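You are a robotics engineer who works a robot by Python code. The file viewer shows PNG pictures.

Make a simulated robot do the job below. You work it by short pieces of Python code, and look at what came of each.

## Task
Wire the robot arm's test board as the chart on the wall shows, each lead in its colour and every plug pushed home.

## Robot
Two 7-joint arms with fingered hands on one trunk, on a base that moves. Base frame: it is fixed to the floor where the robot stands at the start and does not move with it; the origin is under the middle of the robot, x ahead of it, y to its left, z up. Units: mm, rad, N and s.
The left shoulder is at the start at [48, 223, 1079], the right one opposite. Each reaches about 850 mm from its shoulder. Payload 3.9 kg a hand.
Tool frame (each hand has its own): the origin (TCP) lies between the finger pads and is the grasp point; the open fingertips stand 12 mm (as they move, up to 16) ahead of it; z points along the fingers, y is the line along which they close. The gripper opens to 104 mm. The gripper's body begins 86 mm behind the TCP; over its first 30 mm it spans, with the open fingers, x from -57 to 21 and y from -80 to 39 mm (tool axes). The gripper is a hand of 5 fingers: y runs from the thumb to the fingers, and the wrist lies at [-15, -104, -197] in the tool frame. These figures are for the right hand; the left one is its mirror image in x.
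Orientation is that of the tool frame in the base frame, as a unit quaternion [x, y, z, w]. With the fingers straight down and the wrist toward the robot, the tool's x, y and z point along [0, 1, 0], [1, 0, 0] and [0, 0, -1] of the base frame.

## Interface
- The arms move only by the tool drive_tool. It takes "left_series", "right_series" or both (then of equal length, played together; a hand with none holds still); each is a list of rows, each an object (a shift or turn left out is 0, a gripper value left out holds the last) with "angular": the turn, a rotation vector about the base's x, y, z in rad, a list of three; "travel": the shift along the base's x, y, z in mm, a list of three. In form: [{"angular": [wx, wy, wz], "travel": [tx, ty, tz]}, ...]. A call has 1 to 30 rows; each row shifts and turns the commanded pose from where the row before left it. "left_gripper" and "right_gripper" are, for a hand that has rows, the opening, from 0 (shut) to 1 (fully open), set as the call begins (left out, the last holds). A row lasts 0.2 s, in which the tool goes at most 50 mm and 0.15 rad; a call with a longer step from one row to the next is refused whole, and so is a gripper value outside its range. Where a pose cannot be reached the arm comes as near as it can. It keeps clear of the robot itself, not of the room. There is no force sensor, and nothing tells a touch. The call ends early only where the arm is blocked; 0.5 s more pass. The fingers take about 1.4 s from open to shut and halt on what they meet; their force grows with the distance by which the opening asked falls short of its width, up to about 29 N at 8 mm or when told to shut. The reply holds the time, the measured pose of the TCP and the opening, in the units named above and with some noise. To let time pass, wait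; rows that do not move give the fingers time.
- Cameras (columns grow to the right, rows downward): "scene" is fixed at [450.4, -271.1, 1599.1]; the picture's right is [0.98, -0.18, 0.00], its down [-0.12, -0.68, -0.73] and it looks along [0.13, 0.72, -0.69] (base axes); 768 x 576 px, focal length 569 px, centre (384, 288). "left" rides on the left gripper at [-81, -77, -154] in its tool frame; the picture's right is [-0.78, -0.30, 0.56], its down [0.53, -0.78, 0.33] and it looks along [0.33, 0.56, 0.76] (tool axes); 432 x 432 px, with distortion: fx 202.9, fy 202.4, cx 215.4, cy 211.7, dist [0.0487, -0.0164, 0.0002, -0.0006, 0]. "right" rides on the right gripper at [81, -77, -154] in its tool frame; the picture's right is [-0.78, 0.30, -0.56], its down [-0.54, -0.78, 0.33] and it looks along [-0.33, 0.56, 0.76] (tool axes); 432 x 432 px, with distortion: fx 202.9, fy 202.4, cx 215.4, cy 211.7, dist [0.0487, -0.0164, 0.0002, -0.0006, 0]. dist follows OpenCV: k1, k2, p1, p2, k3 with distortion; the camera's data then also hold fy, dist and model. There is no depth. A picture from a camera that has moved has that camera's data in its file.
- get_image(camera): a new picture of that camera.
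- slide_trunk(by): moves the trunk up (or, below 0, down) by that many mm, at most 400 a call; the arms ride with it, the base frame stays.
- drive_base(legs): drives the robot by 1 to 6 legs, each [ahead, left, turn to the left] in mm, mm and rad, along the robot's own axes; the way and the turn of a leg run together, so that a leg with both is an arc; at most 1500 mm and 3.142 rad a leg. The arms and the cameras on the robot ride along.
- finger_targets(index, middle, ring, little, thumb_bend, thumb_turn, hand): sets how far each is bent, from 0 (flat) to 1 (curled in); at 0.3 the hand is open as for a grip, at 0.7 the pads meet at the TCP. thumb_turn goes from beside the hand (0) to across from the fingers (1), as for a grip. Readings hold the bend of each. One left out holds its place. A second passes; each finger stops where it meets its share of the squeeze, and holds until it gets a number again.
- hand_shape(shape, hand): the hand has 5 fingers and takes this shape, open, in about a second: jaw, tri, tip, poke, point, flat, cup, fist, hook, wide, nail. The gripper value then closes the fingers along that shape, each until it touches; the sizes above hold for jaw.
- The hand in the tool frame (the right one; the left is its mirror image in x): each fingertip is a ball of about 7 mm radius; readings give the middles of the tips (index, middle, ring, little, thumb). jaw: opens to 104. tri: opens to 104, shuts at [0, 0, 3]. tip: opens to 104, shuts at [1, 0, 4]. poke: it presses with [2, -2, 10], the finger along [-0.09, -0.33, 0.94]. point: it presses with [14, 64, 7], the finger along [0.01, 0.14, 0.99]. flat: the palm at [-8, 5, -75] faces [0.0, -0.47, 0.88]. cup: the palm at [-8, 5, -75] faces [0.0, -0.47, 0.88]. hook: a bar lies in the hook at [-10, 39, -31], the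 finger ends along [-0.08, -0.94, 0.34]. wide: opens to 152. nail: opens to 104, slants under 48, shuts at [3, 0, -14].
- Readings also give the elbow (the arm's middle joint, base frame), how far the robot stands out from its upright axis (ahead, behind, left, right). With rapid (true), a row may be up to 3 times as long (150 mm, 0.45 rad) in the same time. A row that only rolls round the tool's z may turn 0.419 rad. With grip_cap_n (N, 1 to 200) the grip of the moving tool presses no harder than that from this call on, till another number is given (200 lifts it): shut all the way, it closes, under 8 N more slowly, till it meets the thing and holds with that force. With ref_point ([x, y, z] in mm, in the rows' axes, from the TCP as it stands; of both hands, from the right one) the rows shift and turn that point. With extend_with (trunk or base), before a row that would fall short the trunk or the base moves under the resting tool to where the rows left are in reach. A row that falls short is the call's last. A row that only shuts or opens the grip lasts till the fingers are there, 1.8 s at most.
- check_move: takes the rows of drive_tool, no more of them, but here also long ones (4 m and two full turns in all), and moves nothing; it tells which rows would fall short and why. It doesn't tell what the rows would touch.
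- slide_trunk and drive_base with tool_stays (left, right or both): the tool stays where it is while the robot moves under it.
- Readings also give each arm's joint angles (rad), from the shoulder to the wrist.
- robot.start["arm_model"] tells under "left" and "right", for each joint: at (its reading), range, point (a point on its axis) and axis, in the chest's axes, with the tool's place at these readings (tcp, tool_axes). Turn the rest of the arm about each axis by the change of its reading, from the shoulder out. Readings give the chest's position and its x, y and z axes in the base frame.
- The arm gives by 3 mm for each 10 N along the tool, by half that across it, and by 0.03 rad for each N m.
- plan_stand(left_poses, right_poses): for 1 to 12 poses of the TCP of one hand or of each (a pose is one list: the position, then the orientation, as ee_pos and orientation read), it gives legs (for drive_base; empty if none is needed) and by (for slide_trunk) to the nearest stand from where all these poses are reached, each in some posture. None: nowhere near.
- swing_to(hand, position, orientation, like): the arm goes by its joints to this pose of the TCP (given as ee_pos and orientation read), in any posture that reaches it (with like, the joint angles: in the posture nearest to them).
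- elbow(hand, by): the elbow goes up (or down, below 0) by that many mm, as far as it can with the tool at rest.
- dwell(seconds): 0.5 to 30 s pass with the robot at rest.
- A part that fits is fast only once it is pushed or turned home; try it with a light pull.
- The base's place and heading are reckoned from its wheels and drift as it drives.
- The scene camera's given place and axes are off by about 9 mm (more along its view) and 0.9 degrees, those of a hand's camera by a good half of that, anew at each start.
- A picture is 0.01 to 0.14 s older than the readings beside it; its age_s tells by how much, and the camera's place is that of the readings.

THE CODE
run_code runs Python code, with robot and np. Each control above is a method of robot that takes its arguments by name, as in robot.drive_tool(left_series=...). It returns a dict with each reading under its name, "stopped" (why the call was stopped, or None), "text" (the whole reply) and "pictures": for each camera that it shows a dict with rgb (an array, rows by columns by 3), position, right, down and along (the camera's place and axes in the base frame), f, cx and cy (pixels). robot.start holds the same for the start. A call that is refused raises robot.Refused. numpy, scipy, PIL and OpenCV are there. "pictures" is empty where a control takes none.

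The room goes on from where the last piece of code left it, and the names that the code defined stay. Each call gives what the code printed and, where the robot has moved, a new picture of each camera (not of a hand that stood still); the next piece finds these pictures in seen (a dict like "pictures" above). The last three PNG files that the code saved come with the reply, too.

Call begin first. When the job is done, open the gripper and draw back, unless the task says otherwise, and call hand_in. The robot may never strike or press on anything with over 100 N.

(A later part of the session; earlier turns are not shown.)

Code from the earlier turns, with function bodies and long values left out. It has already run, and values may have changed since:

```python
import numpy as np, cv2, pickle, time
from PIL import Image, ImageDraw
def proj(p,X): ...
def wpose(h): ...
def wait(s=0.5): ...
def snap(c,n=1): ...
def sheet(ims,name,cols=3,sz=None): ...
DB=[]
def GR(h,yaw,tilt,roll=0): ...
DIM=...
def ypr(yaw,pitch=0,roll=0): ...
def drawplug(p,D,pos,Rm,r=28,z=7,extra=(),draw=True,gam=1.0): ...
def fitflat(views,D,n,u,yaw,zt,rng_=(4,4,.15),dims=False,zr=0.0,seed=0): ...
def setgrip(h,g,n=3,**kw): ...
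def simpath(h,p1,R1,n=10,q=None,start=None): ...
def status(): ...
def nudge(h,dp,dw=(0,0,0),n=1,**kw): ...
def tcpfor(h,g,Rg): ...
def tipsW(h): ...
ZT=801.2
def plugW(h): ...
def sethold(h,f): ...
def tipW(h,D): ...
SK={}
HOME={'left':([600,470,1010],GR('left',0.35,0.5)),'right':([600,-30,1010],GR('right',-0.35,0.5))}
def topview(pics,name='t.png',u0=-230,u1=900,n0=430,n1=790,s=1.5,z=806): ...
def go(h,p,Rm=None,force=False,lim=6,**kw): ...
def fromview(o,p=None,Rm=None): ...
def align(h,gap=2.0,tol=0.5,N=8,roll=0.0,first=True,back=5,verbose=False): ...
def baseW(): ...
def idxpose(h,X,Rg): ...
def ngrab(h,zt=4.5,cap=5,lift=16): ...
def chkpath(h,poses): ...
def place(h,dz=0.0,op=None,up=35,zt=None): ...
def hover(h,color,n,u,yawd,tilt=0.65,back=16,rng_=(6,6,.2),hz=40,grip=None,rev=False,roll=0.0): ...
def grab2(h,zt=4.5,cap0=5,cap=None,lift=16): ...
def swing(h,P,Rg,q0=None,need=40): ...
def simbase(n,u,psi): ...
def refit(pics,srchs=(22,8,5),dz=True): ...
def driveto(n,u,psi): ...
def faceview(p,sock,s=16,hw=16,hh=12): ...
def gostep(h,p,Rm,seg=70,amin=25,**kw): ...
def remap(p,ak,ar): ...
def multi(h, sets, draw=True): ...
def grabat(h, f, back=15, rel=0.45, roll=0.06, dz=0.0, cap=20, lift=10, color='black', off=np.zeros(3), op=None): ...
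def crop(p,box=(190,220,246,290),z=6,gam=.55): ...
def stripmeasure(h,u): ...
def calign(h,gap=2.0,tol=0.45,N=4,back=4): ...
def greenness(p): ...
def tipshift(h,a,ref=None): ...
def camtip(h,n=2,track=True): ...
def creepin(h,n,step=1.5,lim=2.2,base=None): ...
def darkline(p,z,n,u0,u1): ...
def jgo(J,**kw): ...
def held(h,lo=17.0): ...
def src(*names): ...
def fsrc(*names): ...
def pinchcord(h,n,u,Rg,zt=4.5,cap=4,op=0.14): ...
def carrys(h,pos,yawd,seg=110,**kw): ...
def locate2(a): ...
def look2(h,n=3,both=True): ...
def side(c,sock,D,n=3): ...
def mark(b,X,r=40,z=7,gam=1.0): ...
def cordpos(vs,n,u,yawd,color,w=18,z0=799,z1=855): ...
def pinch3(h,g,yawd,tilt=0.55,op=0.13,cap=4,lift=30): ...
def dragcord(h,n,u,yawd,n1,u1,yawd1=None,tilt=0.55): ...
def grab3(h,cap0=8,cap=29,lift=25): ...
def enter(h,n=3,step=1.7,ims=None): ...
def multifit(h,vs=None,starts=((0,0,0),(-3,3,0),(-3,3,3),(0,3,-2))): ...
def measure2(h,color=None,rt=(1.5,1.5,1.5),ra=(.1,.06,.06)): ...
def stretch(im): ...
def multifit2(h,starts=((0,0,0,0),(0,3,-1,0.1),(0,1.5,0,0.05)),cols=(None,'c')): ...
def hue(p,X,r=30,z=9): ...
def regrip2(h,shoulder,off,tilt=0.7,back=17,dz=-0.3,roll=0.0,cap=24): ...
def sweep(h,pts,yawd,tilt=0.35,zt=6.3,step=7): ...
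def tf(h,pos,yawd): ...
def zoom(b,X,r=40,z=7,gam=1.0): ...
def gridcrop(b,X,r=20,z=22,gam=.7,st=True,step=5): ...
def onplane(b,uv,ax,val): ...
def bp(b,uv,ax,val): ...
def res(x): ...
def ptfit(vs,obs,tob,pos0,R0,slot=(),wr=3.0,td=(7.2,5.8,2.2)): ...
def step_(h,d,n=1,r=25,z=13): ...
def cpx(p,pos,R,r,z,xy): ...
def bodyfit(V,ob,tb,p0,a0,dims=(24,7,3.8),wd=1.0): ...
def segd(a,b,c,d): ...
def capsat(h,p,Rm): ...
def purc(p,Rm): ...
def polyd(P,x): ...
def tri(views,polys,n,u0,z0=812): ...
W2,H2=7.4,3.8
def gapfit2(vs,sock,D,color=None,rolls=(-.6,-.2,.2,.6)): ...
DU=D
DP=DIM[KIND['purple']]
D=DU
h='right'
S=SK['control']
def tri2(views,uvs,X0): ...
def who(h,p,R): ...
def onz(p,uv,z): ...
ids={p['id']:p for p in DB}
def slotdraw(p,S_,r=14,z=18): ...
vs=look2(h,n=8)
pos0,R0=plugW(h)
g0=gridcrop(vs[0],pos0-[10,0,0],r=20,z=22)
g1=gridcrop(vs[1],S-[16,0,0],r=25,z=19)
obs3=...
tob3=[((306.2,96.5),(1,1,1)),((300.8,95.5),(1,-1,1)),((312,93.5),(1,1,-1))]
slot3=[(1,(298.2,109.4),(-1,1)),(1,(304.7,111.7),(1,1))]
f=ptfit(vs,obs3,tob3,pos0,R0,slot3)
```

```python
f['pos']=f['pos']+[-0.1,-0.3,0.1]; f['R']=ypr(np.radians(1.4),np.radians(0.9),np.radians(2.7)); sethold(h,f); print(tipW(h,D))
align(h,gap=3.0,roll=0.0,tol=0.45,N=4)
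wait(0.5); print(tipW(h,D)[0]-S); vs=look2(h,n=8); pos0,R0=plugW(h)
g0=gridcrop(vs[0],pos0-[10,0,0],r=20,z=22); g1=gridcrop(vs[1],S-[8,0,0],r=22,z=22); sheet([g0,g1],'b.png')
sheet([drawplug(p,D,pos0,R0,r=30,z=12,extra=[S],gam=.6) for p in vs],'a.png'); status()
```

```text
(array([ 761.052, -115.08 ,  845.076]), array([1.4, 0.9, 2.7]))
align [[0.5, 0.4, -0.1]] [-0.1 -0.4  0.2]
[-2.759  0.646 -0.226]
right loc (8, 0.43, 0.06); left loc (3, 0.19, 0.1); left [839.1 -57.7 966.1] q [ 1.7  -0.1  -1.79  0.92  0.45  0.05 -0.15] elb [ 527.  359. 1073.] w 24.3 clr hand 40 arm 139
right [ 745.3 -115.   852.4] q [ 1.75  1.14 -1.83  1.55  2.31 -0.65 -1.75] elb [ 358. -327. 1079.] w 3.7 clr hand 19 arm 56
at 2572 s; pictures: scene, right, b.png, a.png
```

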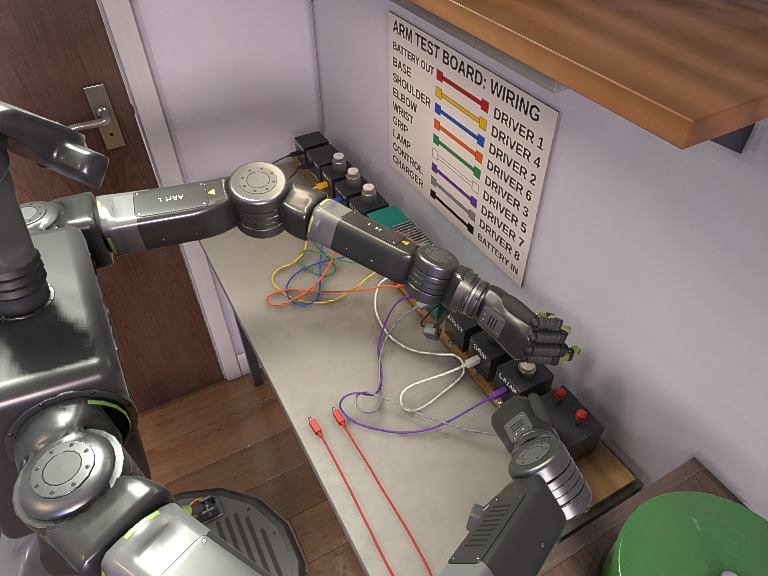

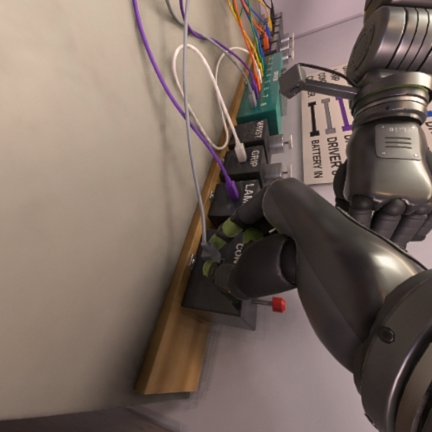

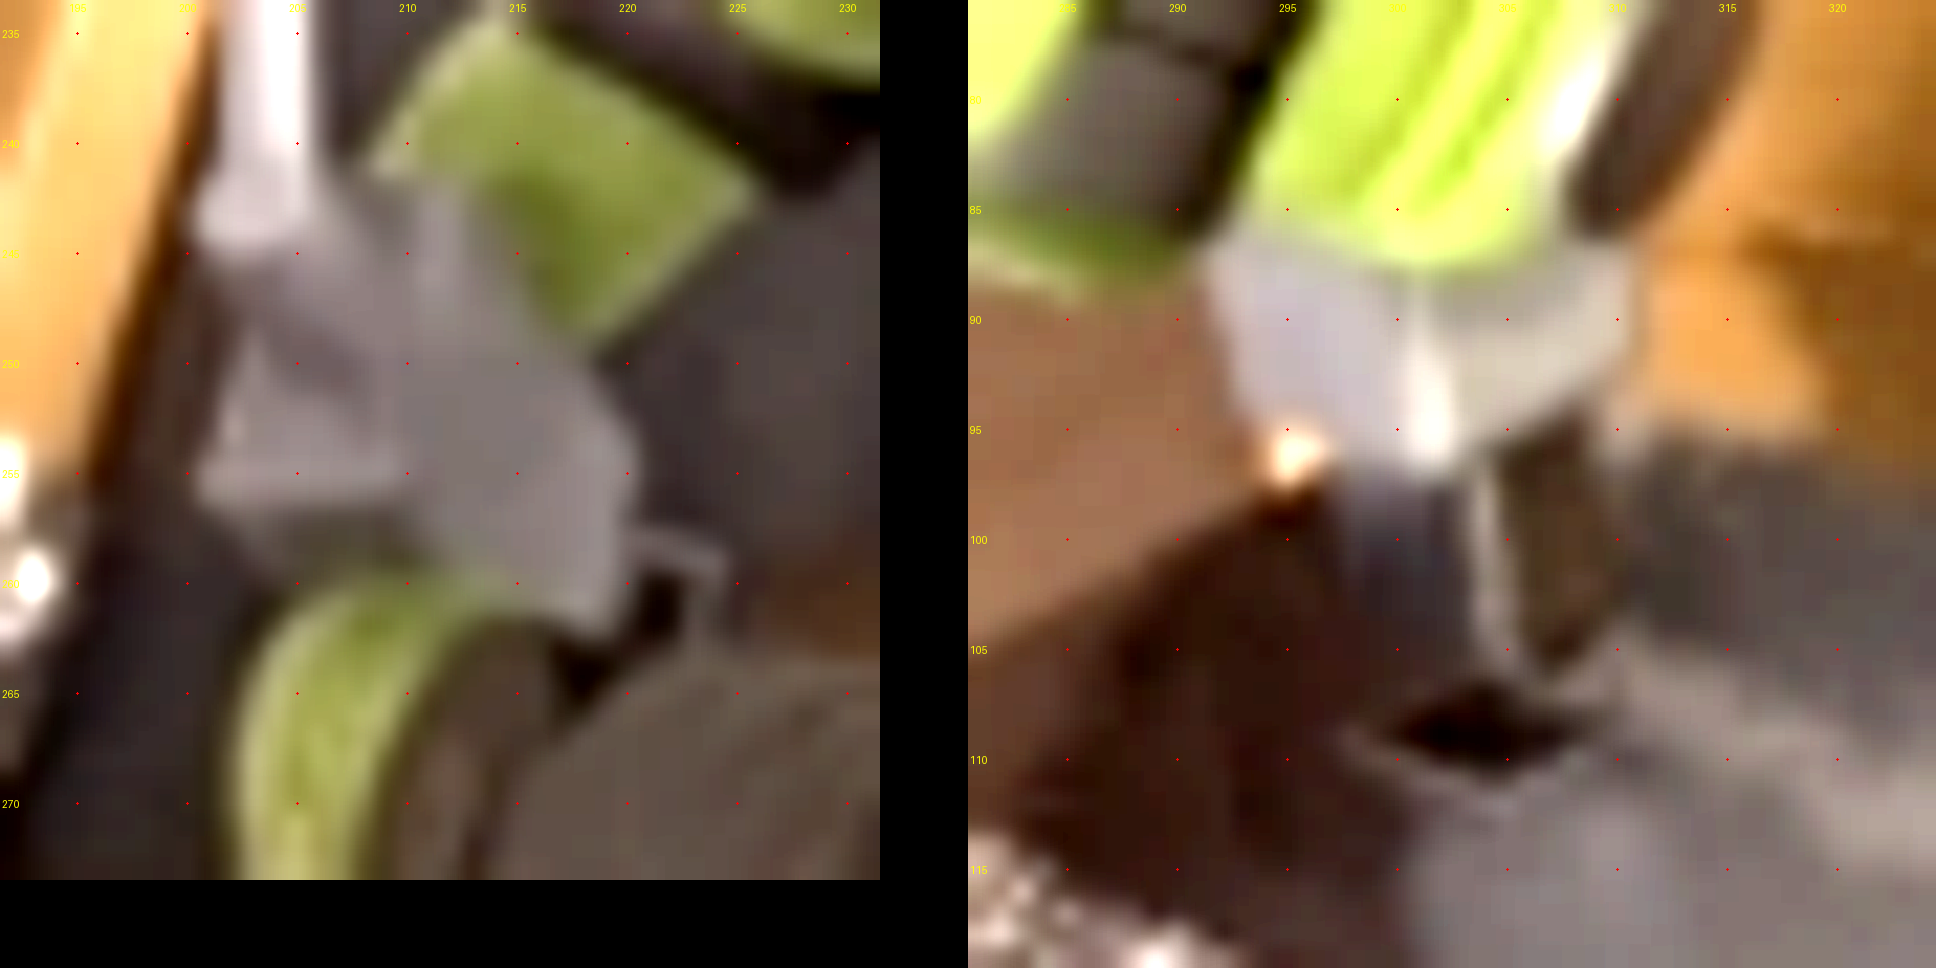

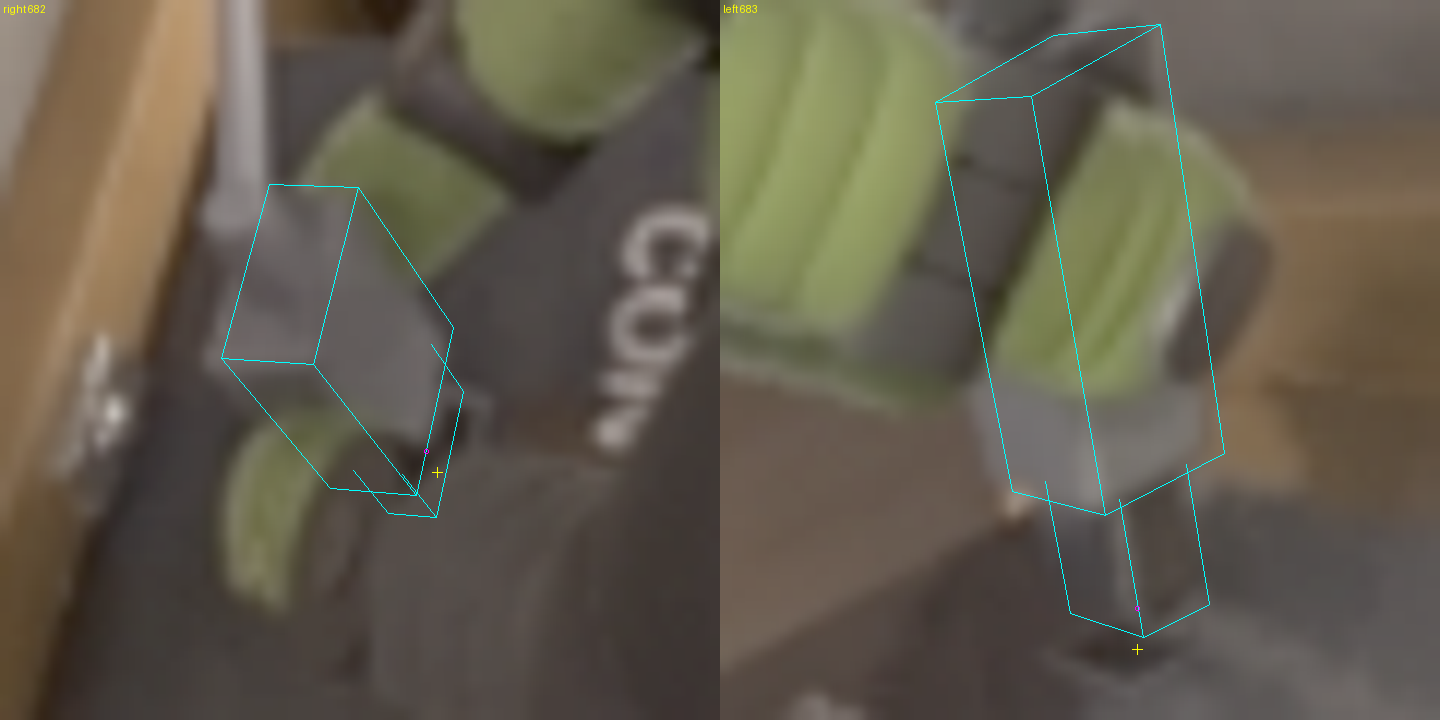

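```python
obs3=[(0,(212.8,242),(-24,W2,H2),1),(0,(205.5,241.7),(-24,W2,-H2),.6),(0,(200.2,256.5),(-24,-W2,-H2),1),(0,(209.5,256.3),(-24,-W2,H2),.7),(0,(220.6,253.6),(0,W2,H2),1),
(1,(301.6,97),(0,W2,H2),1),(1,(293.3,95),(0,-W2,H2),1),(1,(311,92),(0,W2,-H2),1)]
tob3=[((304.6,105),(1,1,1)),((298.8,103.5),(1,-1,1)),((310.3,102.5),(1,1,-1))]
slot3=[(1,(298,109.2),(-1,1)),(1,(304.5,111.7),(1,1)),(0,(223.2,259.3),(1,1))]
f=ptfit(vs,obs3,tob3,pos0,R0,slot3)
e=f['pos']+f['R']@[9,0,0]-S; sethold(h,f)
ims=[step_(h,[1.7,-e[1]*.7,-e[2]*.7],r=20,z=16),step_(h,[1.5,0,0],r=20,z=16),step_(h,[1.5,0,0],r=20,z=16)]; sheet(ims,'a.png')
```

```text
tip-S [-2.9 -0.2 -0.6] [ 0.4 -0.6  0.4] cam [-0.2 -0.  -0.2 -0.1 -0.2  0.6] res [-0.3  0.1 -0.2  0.   1.  -0.3 -0.5  0.3 -0.2 -0.1 -0.   0.1  0.7  0.3  0.3 -0.  -0.2  0.1 -0.4 -0.3 -0.4 -0.3  0.1  0.1  0.1 -0.1  0.1  0.  -0.2 -0.  -0.1
 -0.1 -0.1  0.4  0.   0.   0. ]
[-0.5 -2.2 -1.8] [1.8, 10.0, 4.7] [-1.4, -15.0, 3.8]
[-0.1 -0.8 -0.8] [1.8, 10.0, 4.7] [-1.4, -15.0, 3.8]
[ 1.1 -0.6 -1.8] [1.8, 10.0, 4.7] [-0.9, -13.7, 3.1]
at 2575 s; pictures: scene, right, a.png
```

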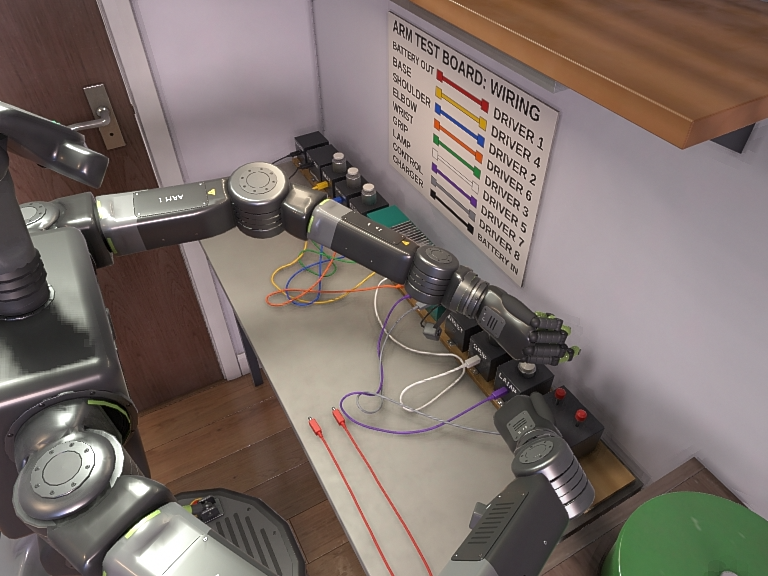

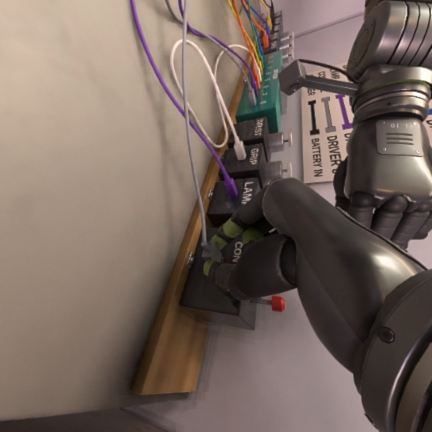

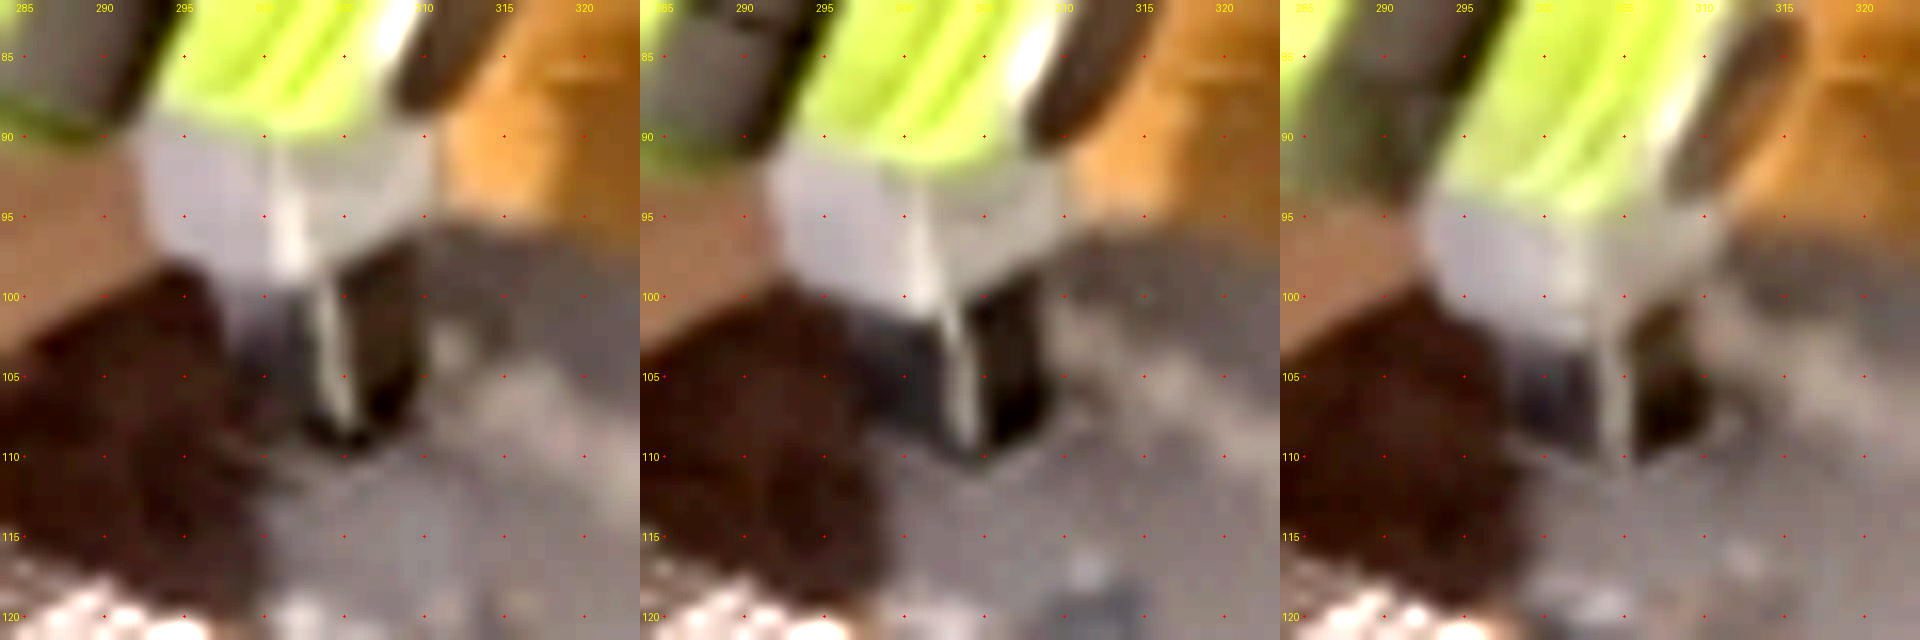

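```python
setgrip(h,0.0,2,grip_cap_n=20)
ims=[step_(h,[1.6,0.3,1.0],r=20,z=16),step_(h,[1.6,0,0],r=20,z=16),step_(h,[1.6,0,0],r=20,z=16)]; sheet(ims,'a.png')
```

```text
[ 3.7 -1.  -0.7] [1.1, 10.3, 4.7] [-2.2, -13.7, 1.9]
[ 2.4 -0.   0.7] [1.1, 10.3, 4.7] [-2.2, -13.7, 1.9]
[ 4.1 -0.4 -0.6] [1.1, 10.3, 4.7] [-0.7, -14.2, 3.2]
at 2579 s; pictures: scene, a.png
```

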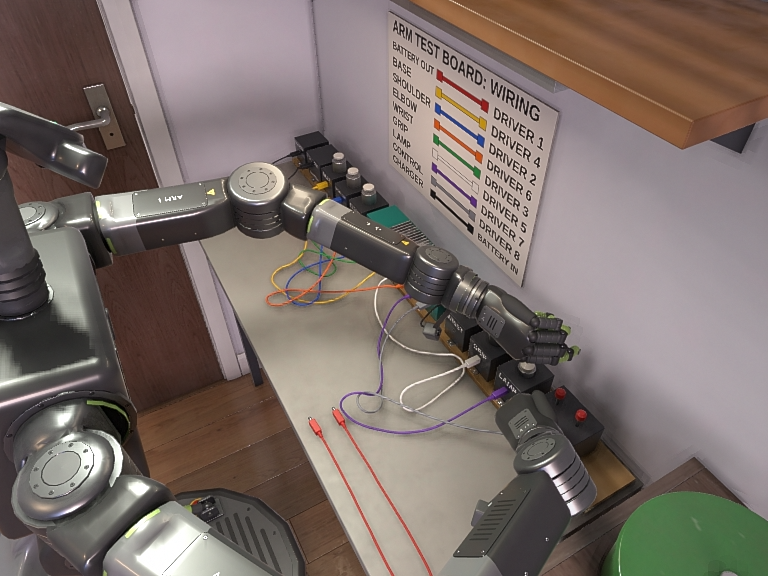

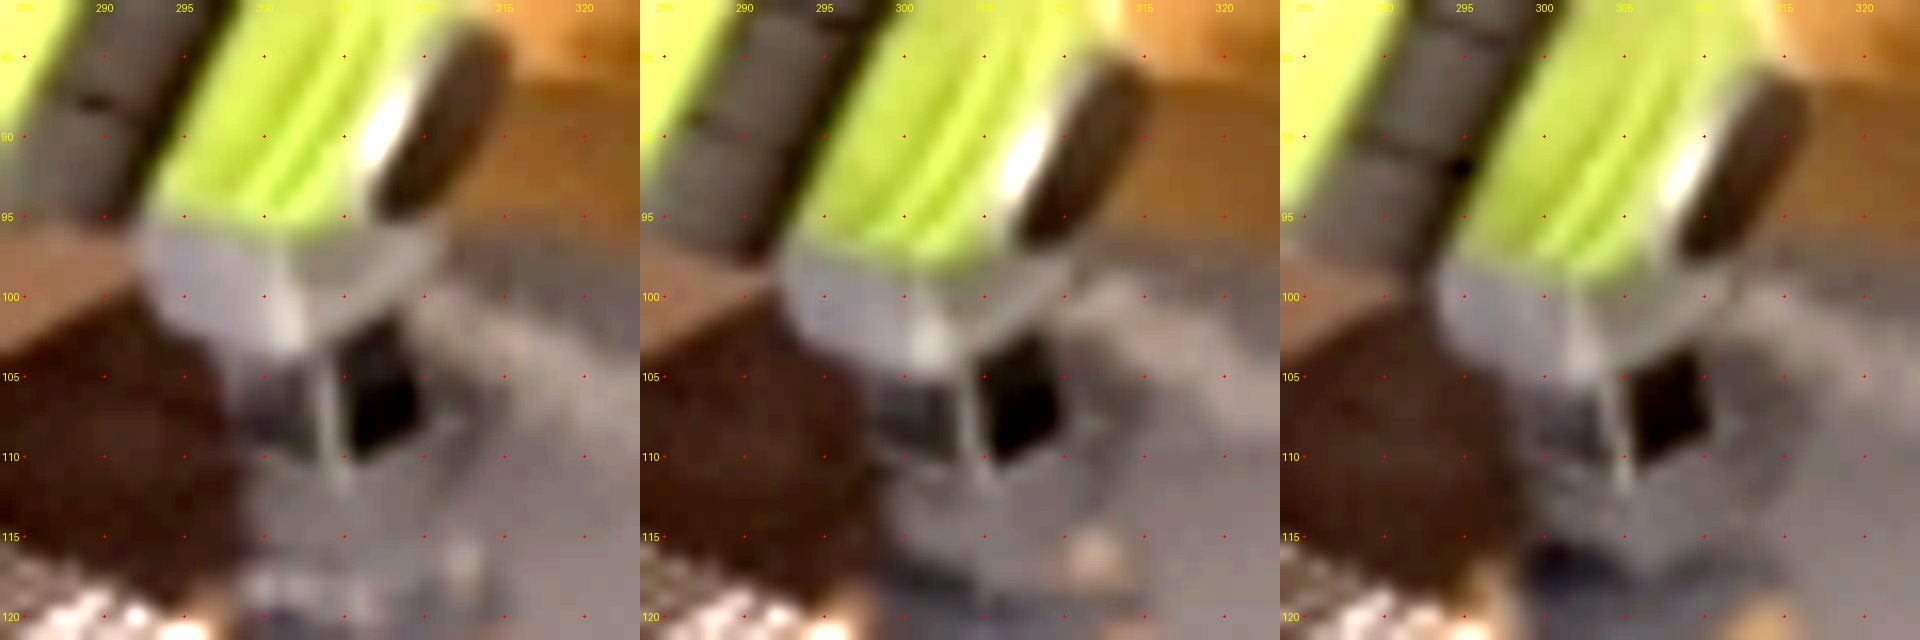

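```python
setgrip(h,0.0,2,grip_cap_n=28)
ims=[step_(h,[2,0,0.3],r=20,z=16),step_(h,[2,0,0],r=20,z=16),step_(h,[2,0,0],r=20,z=16)]; sheet(ims,'a.png'); status()
```

```text
[ 5.8 -0.8  0.7] [1.0, 10.6, 5.4] [-1.9, -13.8, 3.8]
[ 5.7 -0.   0.6] [1.0, 10.6, 5.4] [-1.0, -13.7, 2.2]
[ 8.8 -1.8  0.6] [1.0, 10.6, 5.4] [-1.2, -12.5, 2.7]
left [838.7 -56.9 966.4] q [ 1.7  -0.11 -1.79  0.92  0.45  0.05 -0.14] elb [ 527.  357. 1072.] w 24.3 clr hand 39 arm 139
right [ 757.  -116.6  853.8] q [ 1.74  1.1  -1.81  1.48  2.33 -0.68 -1.76] elb [ 374. -319. 1081.] w 3.2 clr hand 7 arm 50
at 2583 s; pictures: scene, right, a.png
```

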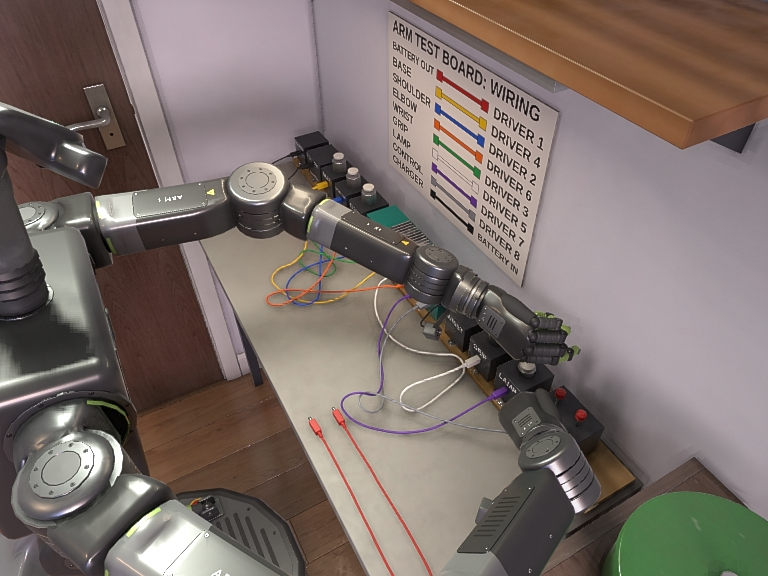

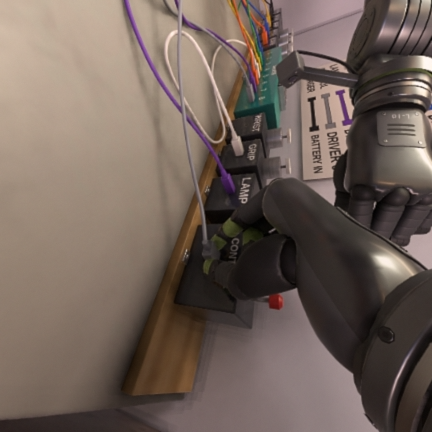

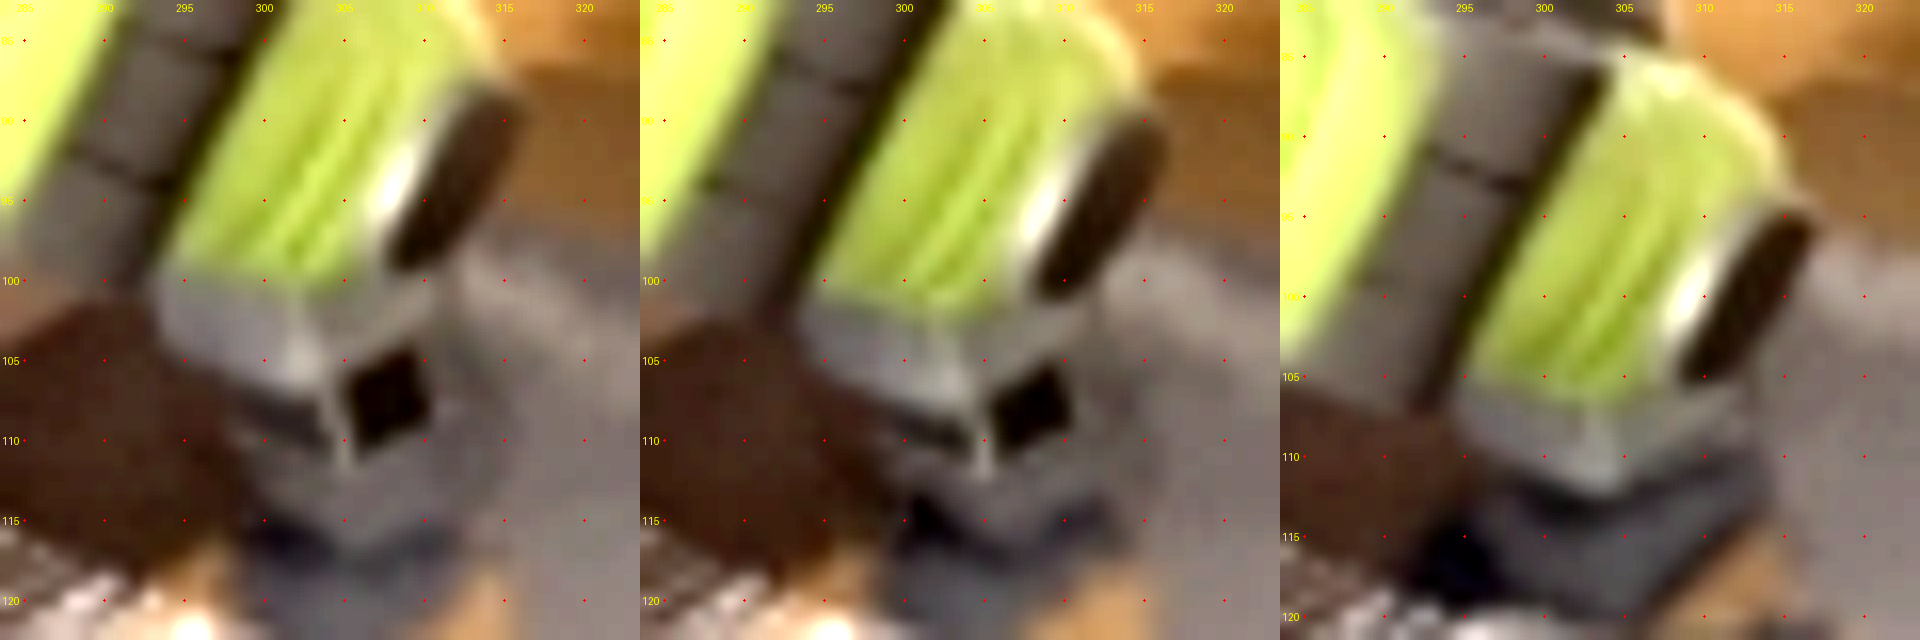

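```python
ims=[step_(h,[1.5,0.7,0],r=20,z=16),step_(h,[1.5,0.3,0],r=20,z=16),step_(h,[1.2,0,0],r=20,z=16)]; sheet(ims,'a.png'); status()
```

```text
[ 9.8 -1.  -1.1] [1.0, 10.6, 5.4] [-1.4, -14.3, 3.2]
[10.1 -1.  -1.2] [2.2, 10.2, 4.6] [-1.4, -14.3, 3.2]
[10.3 -0.8 -1.3] [2.2, 10.2, 4.6] [-1.4, -14.3, 3.2]
left [838.  -57.2 966.6] q [ 1.7  -0.11 -1.79  0.91  0.45  0.05 -0.14] elb [ 527.  357. 1072.] w 24.3 clr hand 41 arm 141
right [ 758.5 -115.5  851.9] q [ 1.74  1.09 -1.81  1.47  2.33 -0.68 -1.76] elb [ 377. -318. 1076.] w 3.5 clr hand 6 arm 50
at 2586 s; pictures: scene, a.png
```

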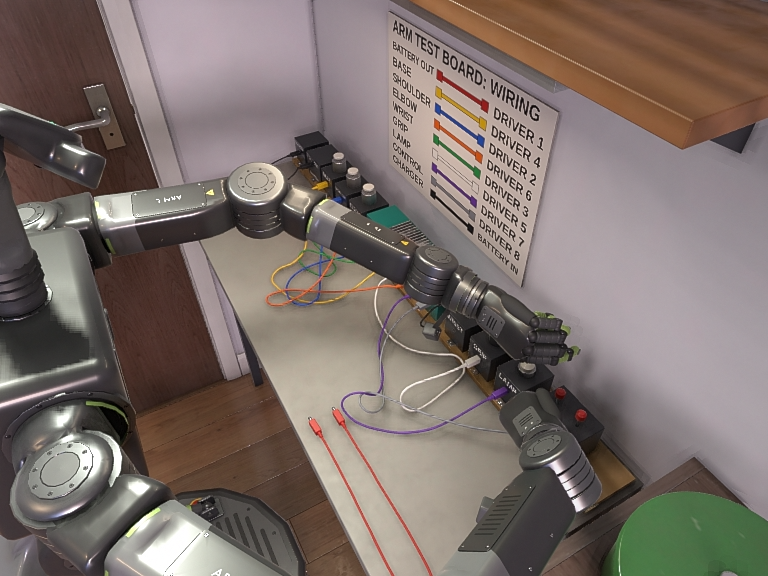

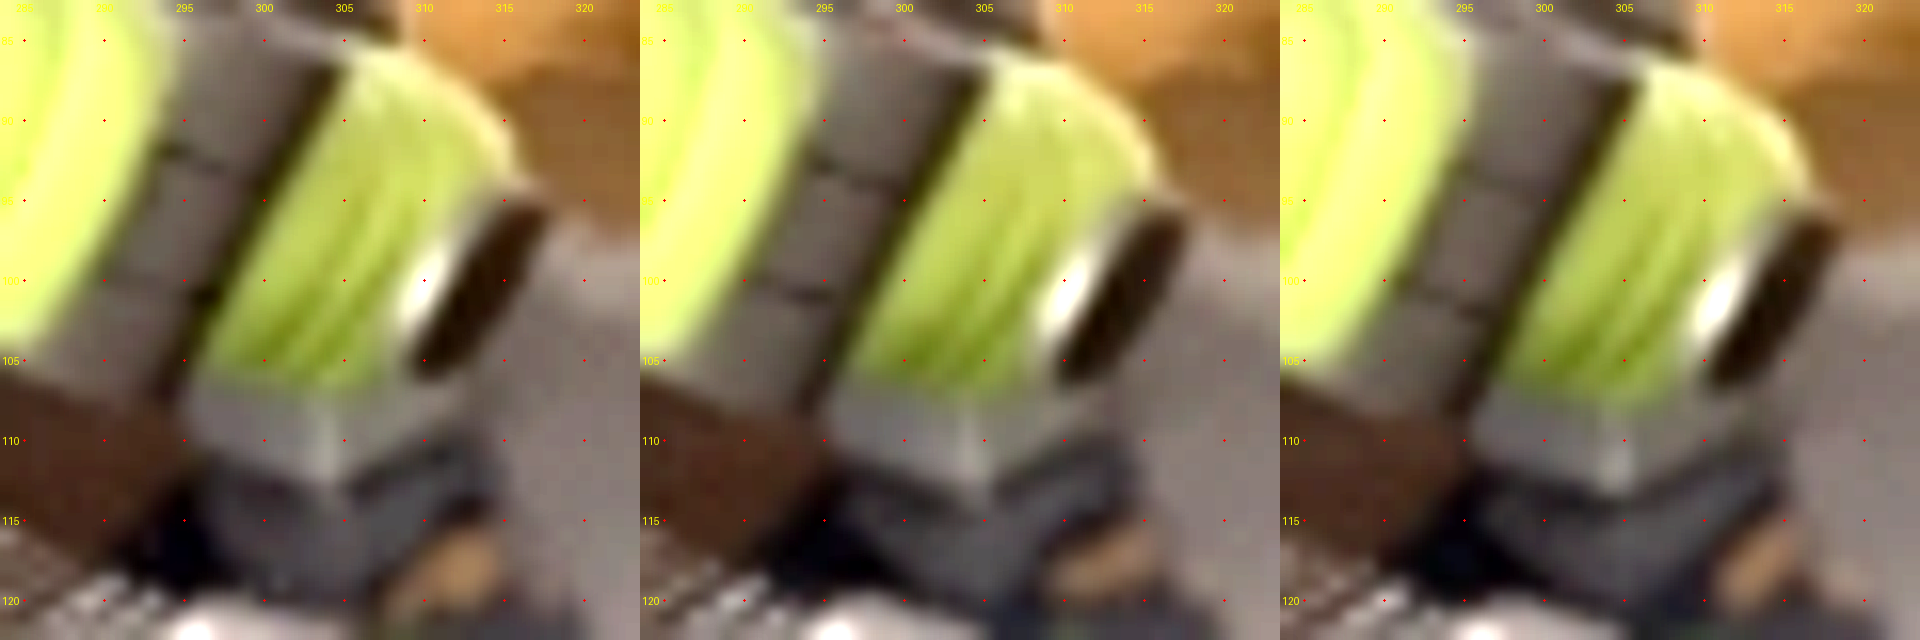

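```python
nudge(h,[-5.0,-0.7,0],n=2); setgrip(h,(D['W']+7)/104,7); print(tipsW(h).round(1)); nudge(h,[-8,0,12],n=2); nudge(h,[-20,4,18],n=2); nudge(h,[-30,10,20],n=3); wait(0.5)
vs=look2(h,n=4); f=gapfit2(vs,'control',DU,None,rolls=(0,)); gapfit2([vs[1]],'lamp',DP,'purple',rolls=(-.2,.1))
sheet([drawplug(p,DU,SK['control'],ypr(0),r=32,z=11,gam=.7) for p in vs]+[zoom(vs[1],SK['lamp']-[8,0,0],r=50,z=7,gam=.7)],'a.png'); status()
```

```text
[[ 763.3  -99.3  852. ]
 [ 761.7 -135.3  850.4]]
right loc (15, 1.16, 0.04); left loc (4, 0.12, 0.03); control gap 1.0 [ 0.6 -1.5 -3.4] 0.386
lamp gap 0.5 [  3.8   2.6 -11.5] 0.633
left [839.8 -56.7 966.6] q [ 1.7  -0.1  -1.79  0.92  0.45  0.04 -0.14] elb [ 529.  357. 1073.] w 24.3 clr hand 38 arm 137
right [ 701.1 -102.5  902.9] q [ 1.92  1.26 -1.87  1.78  2.16 -0.68 -1.5 ] elb [ 326. -344. 1098.] w 21.7 clr hand 68 arm 106
at 2592 s; pictures: scene, right
```

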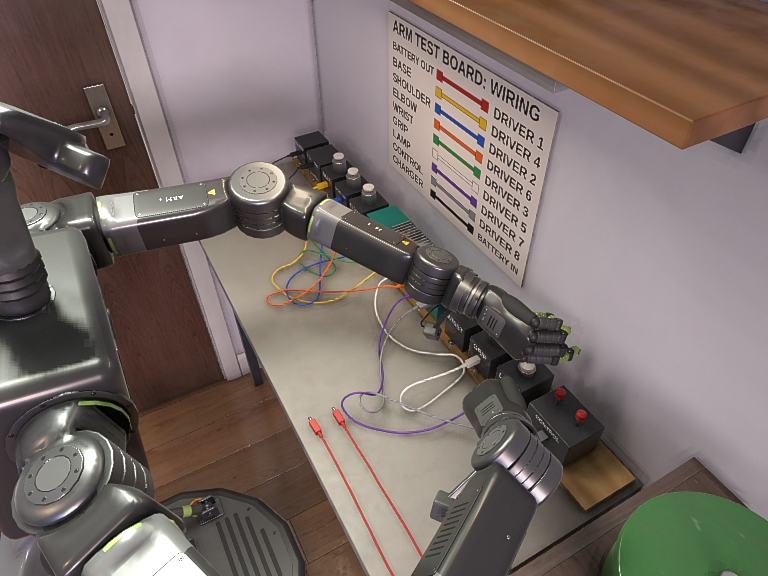

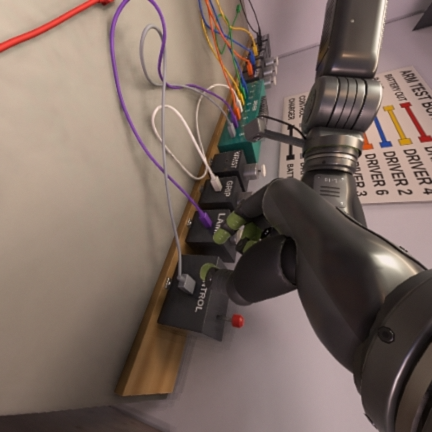

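```python
p=vs[1]; locate2(p); q_=[x for x in DB if x.get('cam')=='left'][-2]; locate2(q_)
sheet([stretch(drawplug(x,DU,SK['control'],ypr(0),r=26,z=12,gam=.7)) for x in (q_,p)]+[gridcrop(p,SK['control']-[5,0,0],r=20,z=16)],'a.png')
```

```text
at 2592 s; pictures: a.png
```

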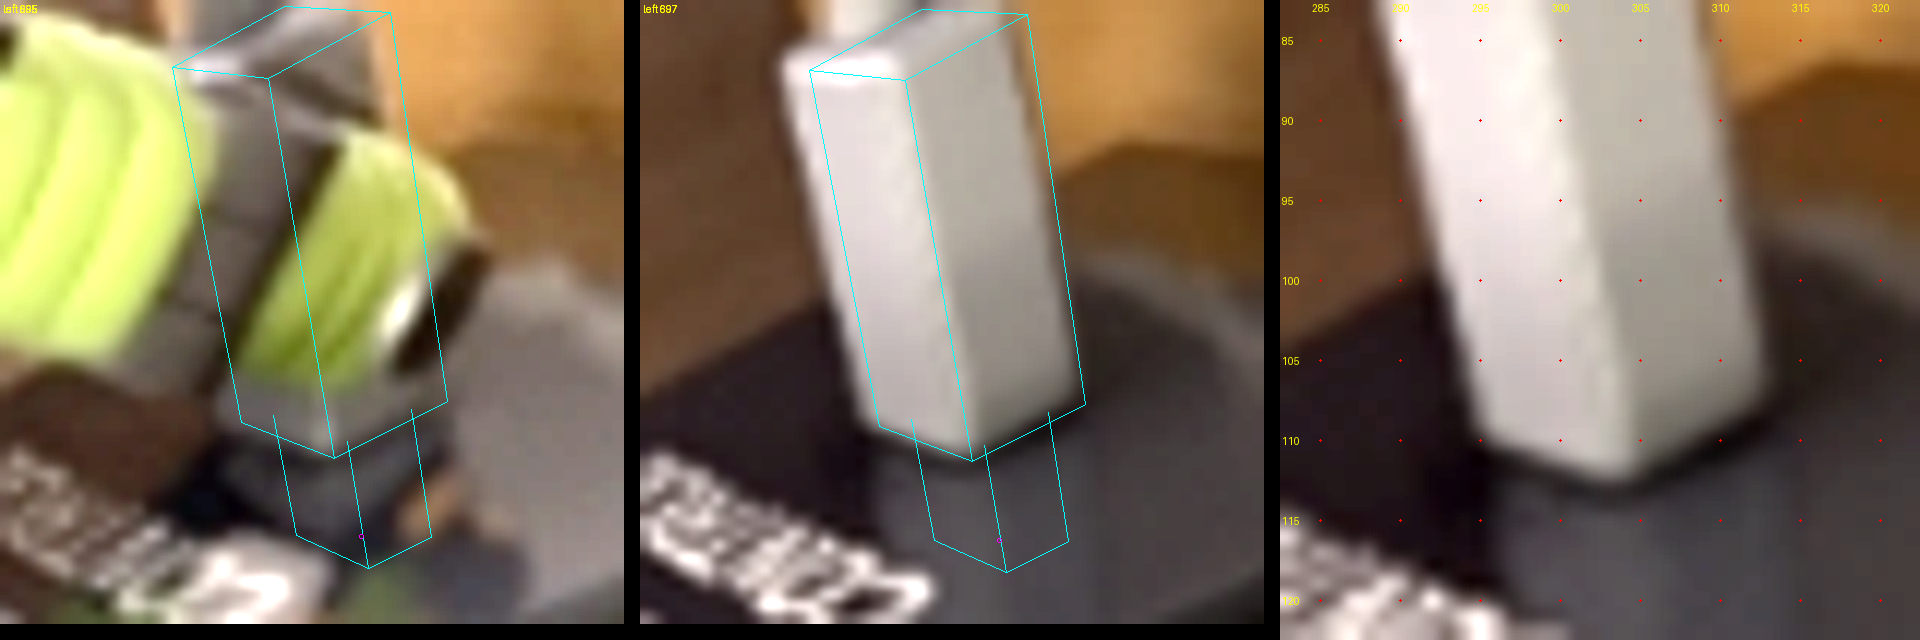

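```python
go('right',np.array([640,-70,960.]),wpose('right')[1],step=20)
fromview('left',np.array([640,300,1010.]),HOME['left'][1])
gostep('right',*HOME['right'])
gostep('left',np.array([640,520,960.]),GR('left',np.radians(0),0.45,0)); wait(0.6)
s=snap('scene',4); a=snap('left',2); status()
topview([a],'t.png',250,850,430,790,2.4,ZT+4)
```

```text
right clear [168, 178]
left clear [133, 100, 77, 68]
left [640.1 519.9 959.8] q [ 2.03  1.36 -1.74  1.78  2.15 -1.09 -1.4 ] elb [ 285.  726. 1106.] w 24.3 clr hand 151 arm 67
right [ 599.6  -28.3 1011. ] q [ 2.3   1.25 -1.83  2.24  1.62 -0.96 -0.32] elb [ 309. -340. 1144.] w 21.7 clr hand 177 arm 240
at 2604 s; pictures: scene, right, left, t.png
```

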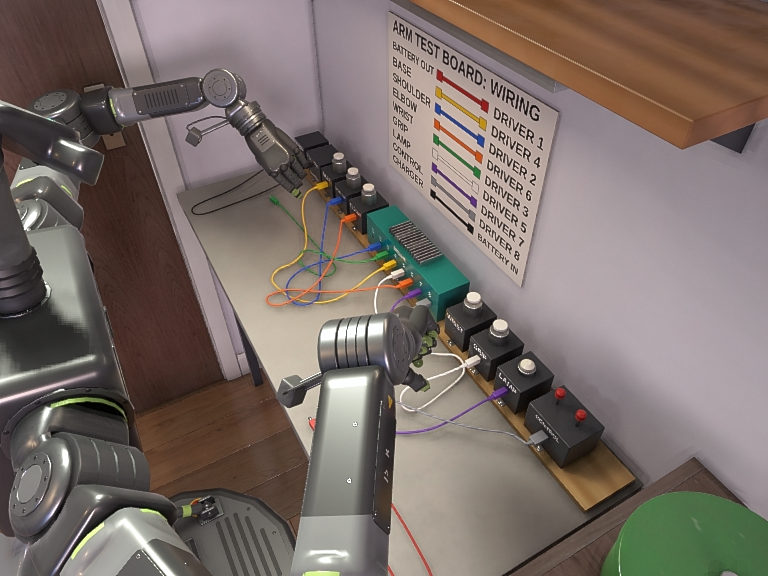

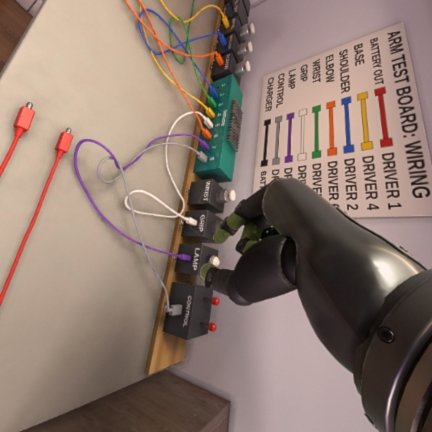

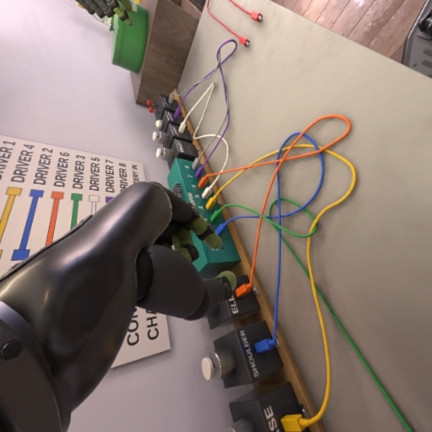

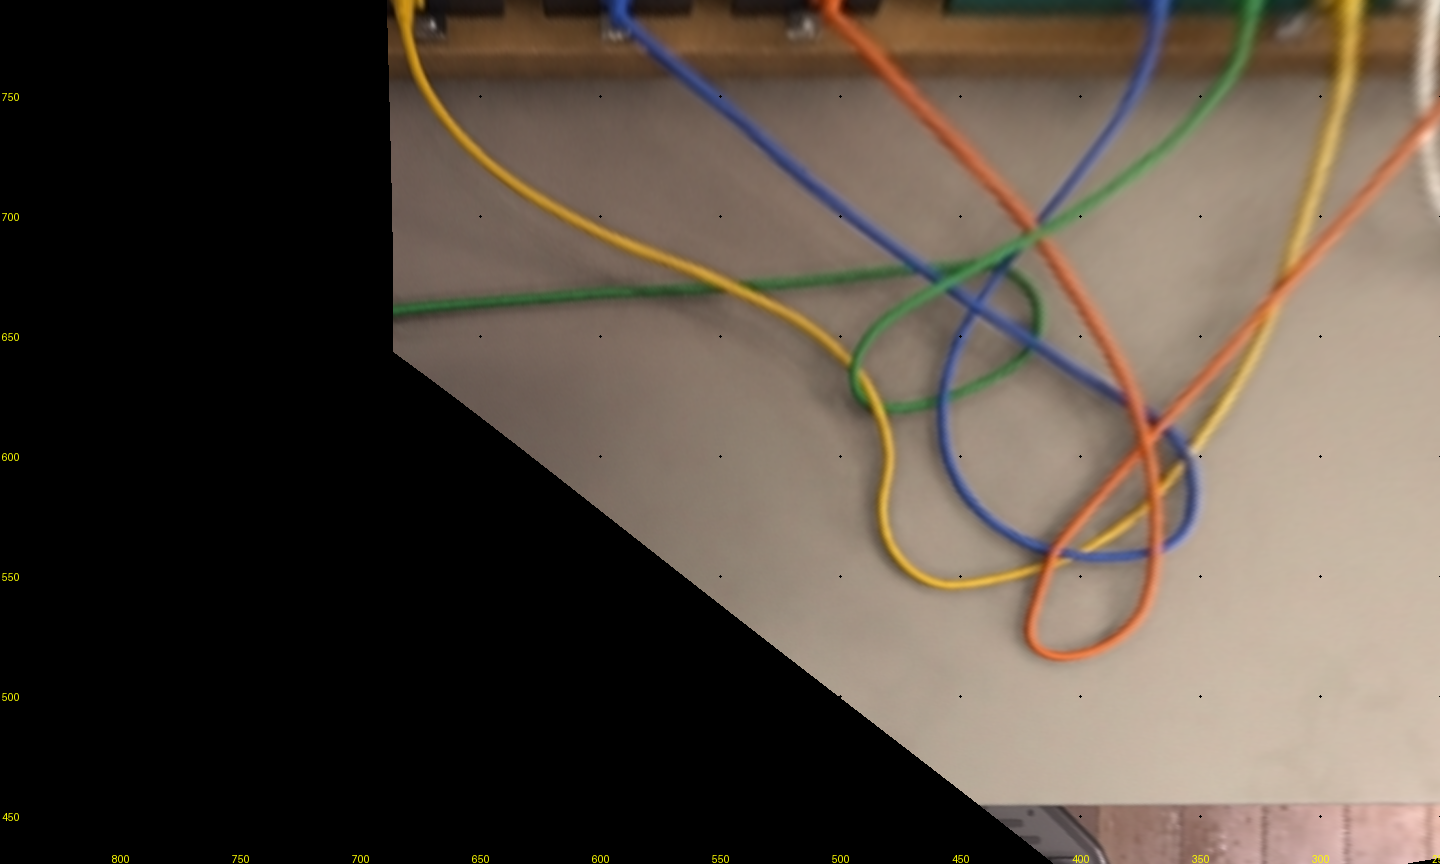

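```python
h='left'; D=DIM['barrel']
try: fsrc('grab3')
except Exception as e: print(e)
f=fitflat([s],D,655,735,np.radians(95),ZT,(10,12,.3)); print(f['pos'].round(1),np.degrees(f['yaw']),f['score'])
drawplug(s,D,f['pos'],f['R'],r=24,z=12,gam=.7).save('a.png')
Rg=GR(h,f['yaw'],0.65,-0.02); g=f['pos']+f['R']@[-15,0,0]
Rm1=GR(h,np.radians(45),0.55,0)
pth=[(np.array([620,620,960.]),Rm1),(tcpfor(h,g+[0,0,110],Rg),Rg),(tcpfor(h,g+[0,0,40],Rg),Rg),(tcpfor(h,g+[0,0,3],Rg),Rg)]
print(chkpath(h,pth)); q=None; st=wpose(h)
for p,R in pth:
    s_=simpath(h,p,R,q=q,start=st); q=s_['q']; st=(p,R); print({k:v for k,v in s_.items() if k!='q'},np.round(q,2))
```

```text
# grab3 not in files
[647.7 731.5 806.4] 105.05975979545114 0.17073274088428186
every row is in reach
{'hand': 150, 'tips': 143, 'arm': 49, 'pair': 438, 'err': 0.0} [ 2.08  1.63 -1.75  2.05  1.42 -0.96 -0.49]
{'hand': 76, 'tips': 108, 'arm': 49, 'pair': 460, 'err': 0.0} [ 1.95  1.3  -1.86  1.85  0.72 -1.45  0.67]
{'hand': 48, 'tips': 38, 'arm': 68, 'pair': 464, 'err': 0.0} [ 1.82  1.28 -1.93  1.83  0.62 -1.34  0.82]
{'hand': 11, 'tips': 1, 'arm': 68, 'pair': 475, 'err': 0.0} [ 1.75  1.25 -1.96  1.79  0.56 -1.29  0.9 ]
at 2604 s; pictures: scene, a.png
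```

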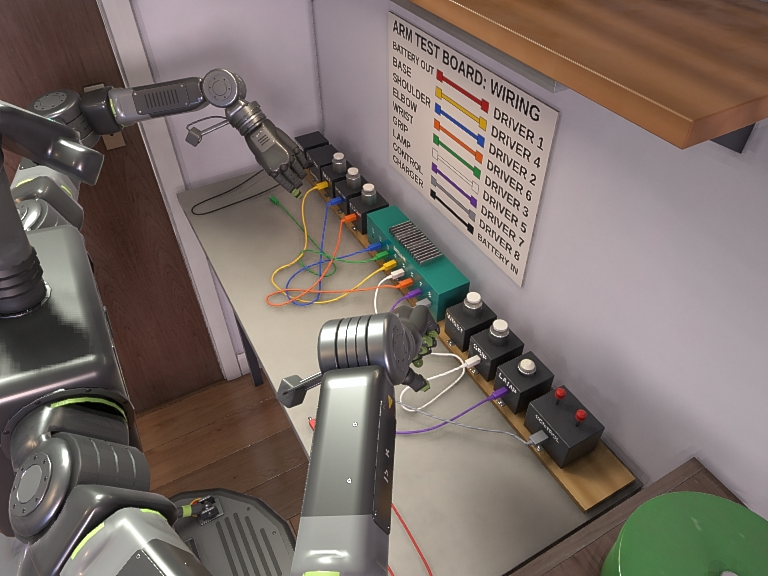

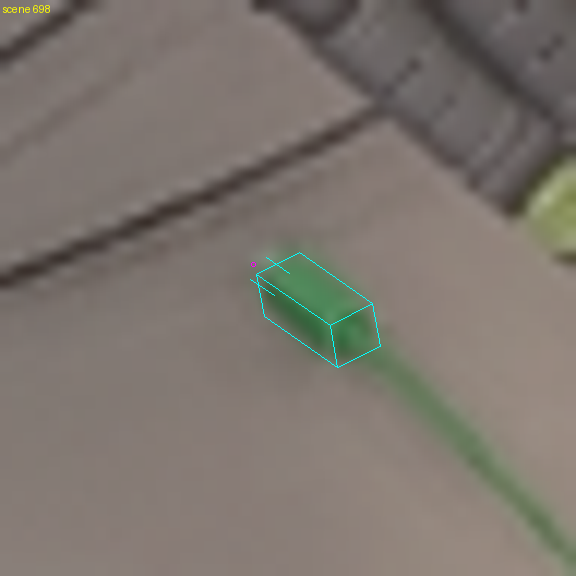

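```python
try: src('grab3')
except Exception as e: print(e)
for p,R in pth[:2]: gostep(h,p,R)
im=hover(h,'green',649,734,99,tilt=0.65,back=15,roll=-0.02,rng_=(7,7,.25)); im.save('a.png'); status()
```

```text
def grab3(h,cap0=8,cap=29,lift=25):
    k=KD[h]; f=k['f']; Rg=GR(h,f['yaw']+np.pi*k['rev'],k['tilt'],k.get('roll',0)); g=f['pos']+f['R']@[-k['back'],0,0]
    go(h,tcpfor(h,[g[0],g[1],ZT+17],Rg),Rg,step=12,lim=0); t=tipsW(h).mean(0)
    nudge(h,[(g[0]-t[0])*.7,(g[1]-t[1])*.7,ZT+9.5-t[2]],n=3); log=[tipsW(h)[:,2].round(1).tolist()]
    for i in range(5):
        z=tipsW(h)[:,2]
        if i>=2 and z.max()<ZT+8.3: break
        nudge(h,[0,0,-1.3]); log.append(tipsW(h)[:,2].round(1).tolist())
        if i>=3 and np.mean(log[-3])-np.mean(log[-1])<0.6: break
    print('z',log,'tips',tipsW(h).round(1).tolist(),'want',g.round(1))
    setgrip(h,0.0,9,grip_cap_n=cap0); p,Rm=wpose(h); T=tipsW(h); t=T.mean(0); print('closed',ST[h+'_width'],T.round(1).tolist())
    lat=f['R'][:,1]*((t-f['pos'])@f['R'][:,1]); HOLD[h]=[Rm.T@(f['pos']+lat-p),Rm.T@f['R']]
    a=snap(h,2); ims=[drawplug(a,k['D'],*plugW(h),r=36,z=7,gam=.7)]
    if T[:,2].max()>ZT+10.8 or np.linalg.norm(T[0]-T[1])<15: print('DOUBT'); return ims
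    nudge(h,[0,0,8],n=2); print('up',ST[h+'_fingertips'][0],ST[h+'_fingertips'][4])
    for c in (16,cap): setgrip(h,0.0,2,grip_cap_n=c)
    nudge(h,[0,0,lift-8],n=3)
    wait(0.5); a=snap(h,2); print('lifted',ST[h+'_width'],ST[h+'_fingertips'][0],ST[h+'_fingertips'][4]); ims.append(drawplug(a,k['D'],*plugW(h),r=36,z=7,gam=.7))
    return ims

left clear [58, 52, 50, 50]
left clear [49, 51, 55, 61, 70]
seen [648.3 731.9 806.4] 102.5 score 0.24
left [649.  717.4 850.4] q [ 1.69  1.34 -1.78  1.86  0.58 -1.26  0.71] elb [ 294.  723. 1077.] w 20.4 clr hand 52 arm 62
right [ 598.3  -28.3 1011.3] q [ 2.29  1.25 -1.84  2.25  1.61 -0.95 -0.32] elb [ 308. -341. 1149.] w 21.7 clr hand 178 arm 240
at 2615 s; pictures: scene, left, a.png
```

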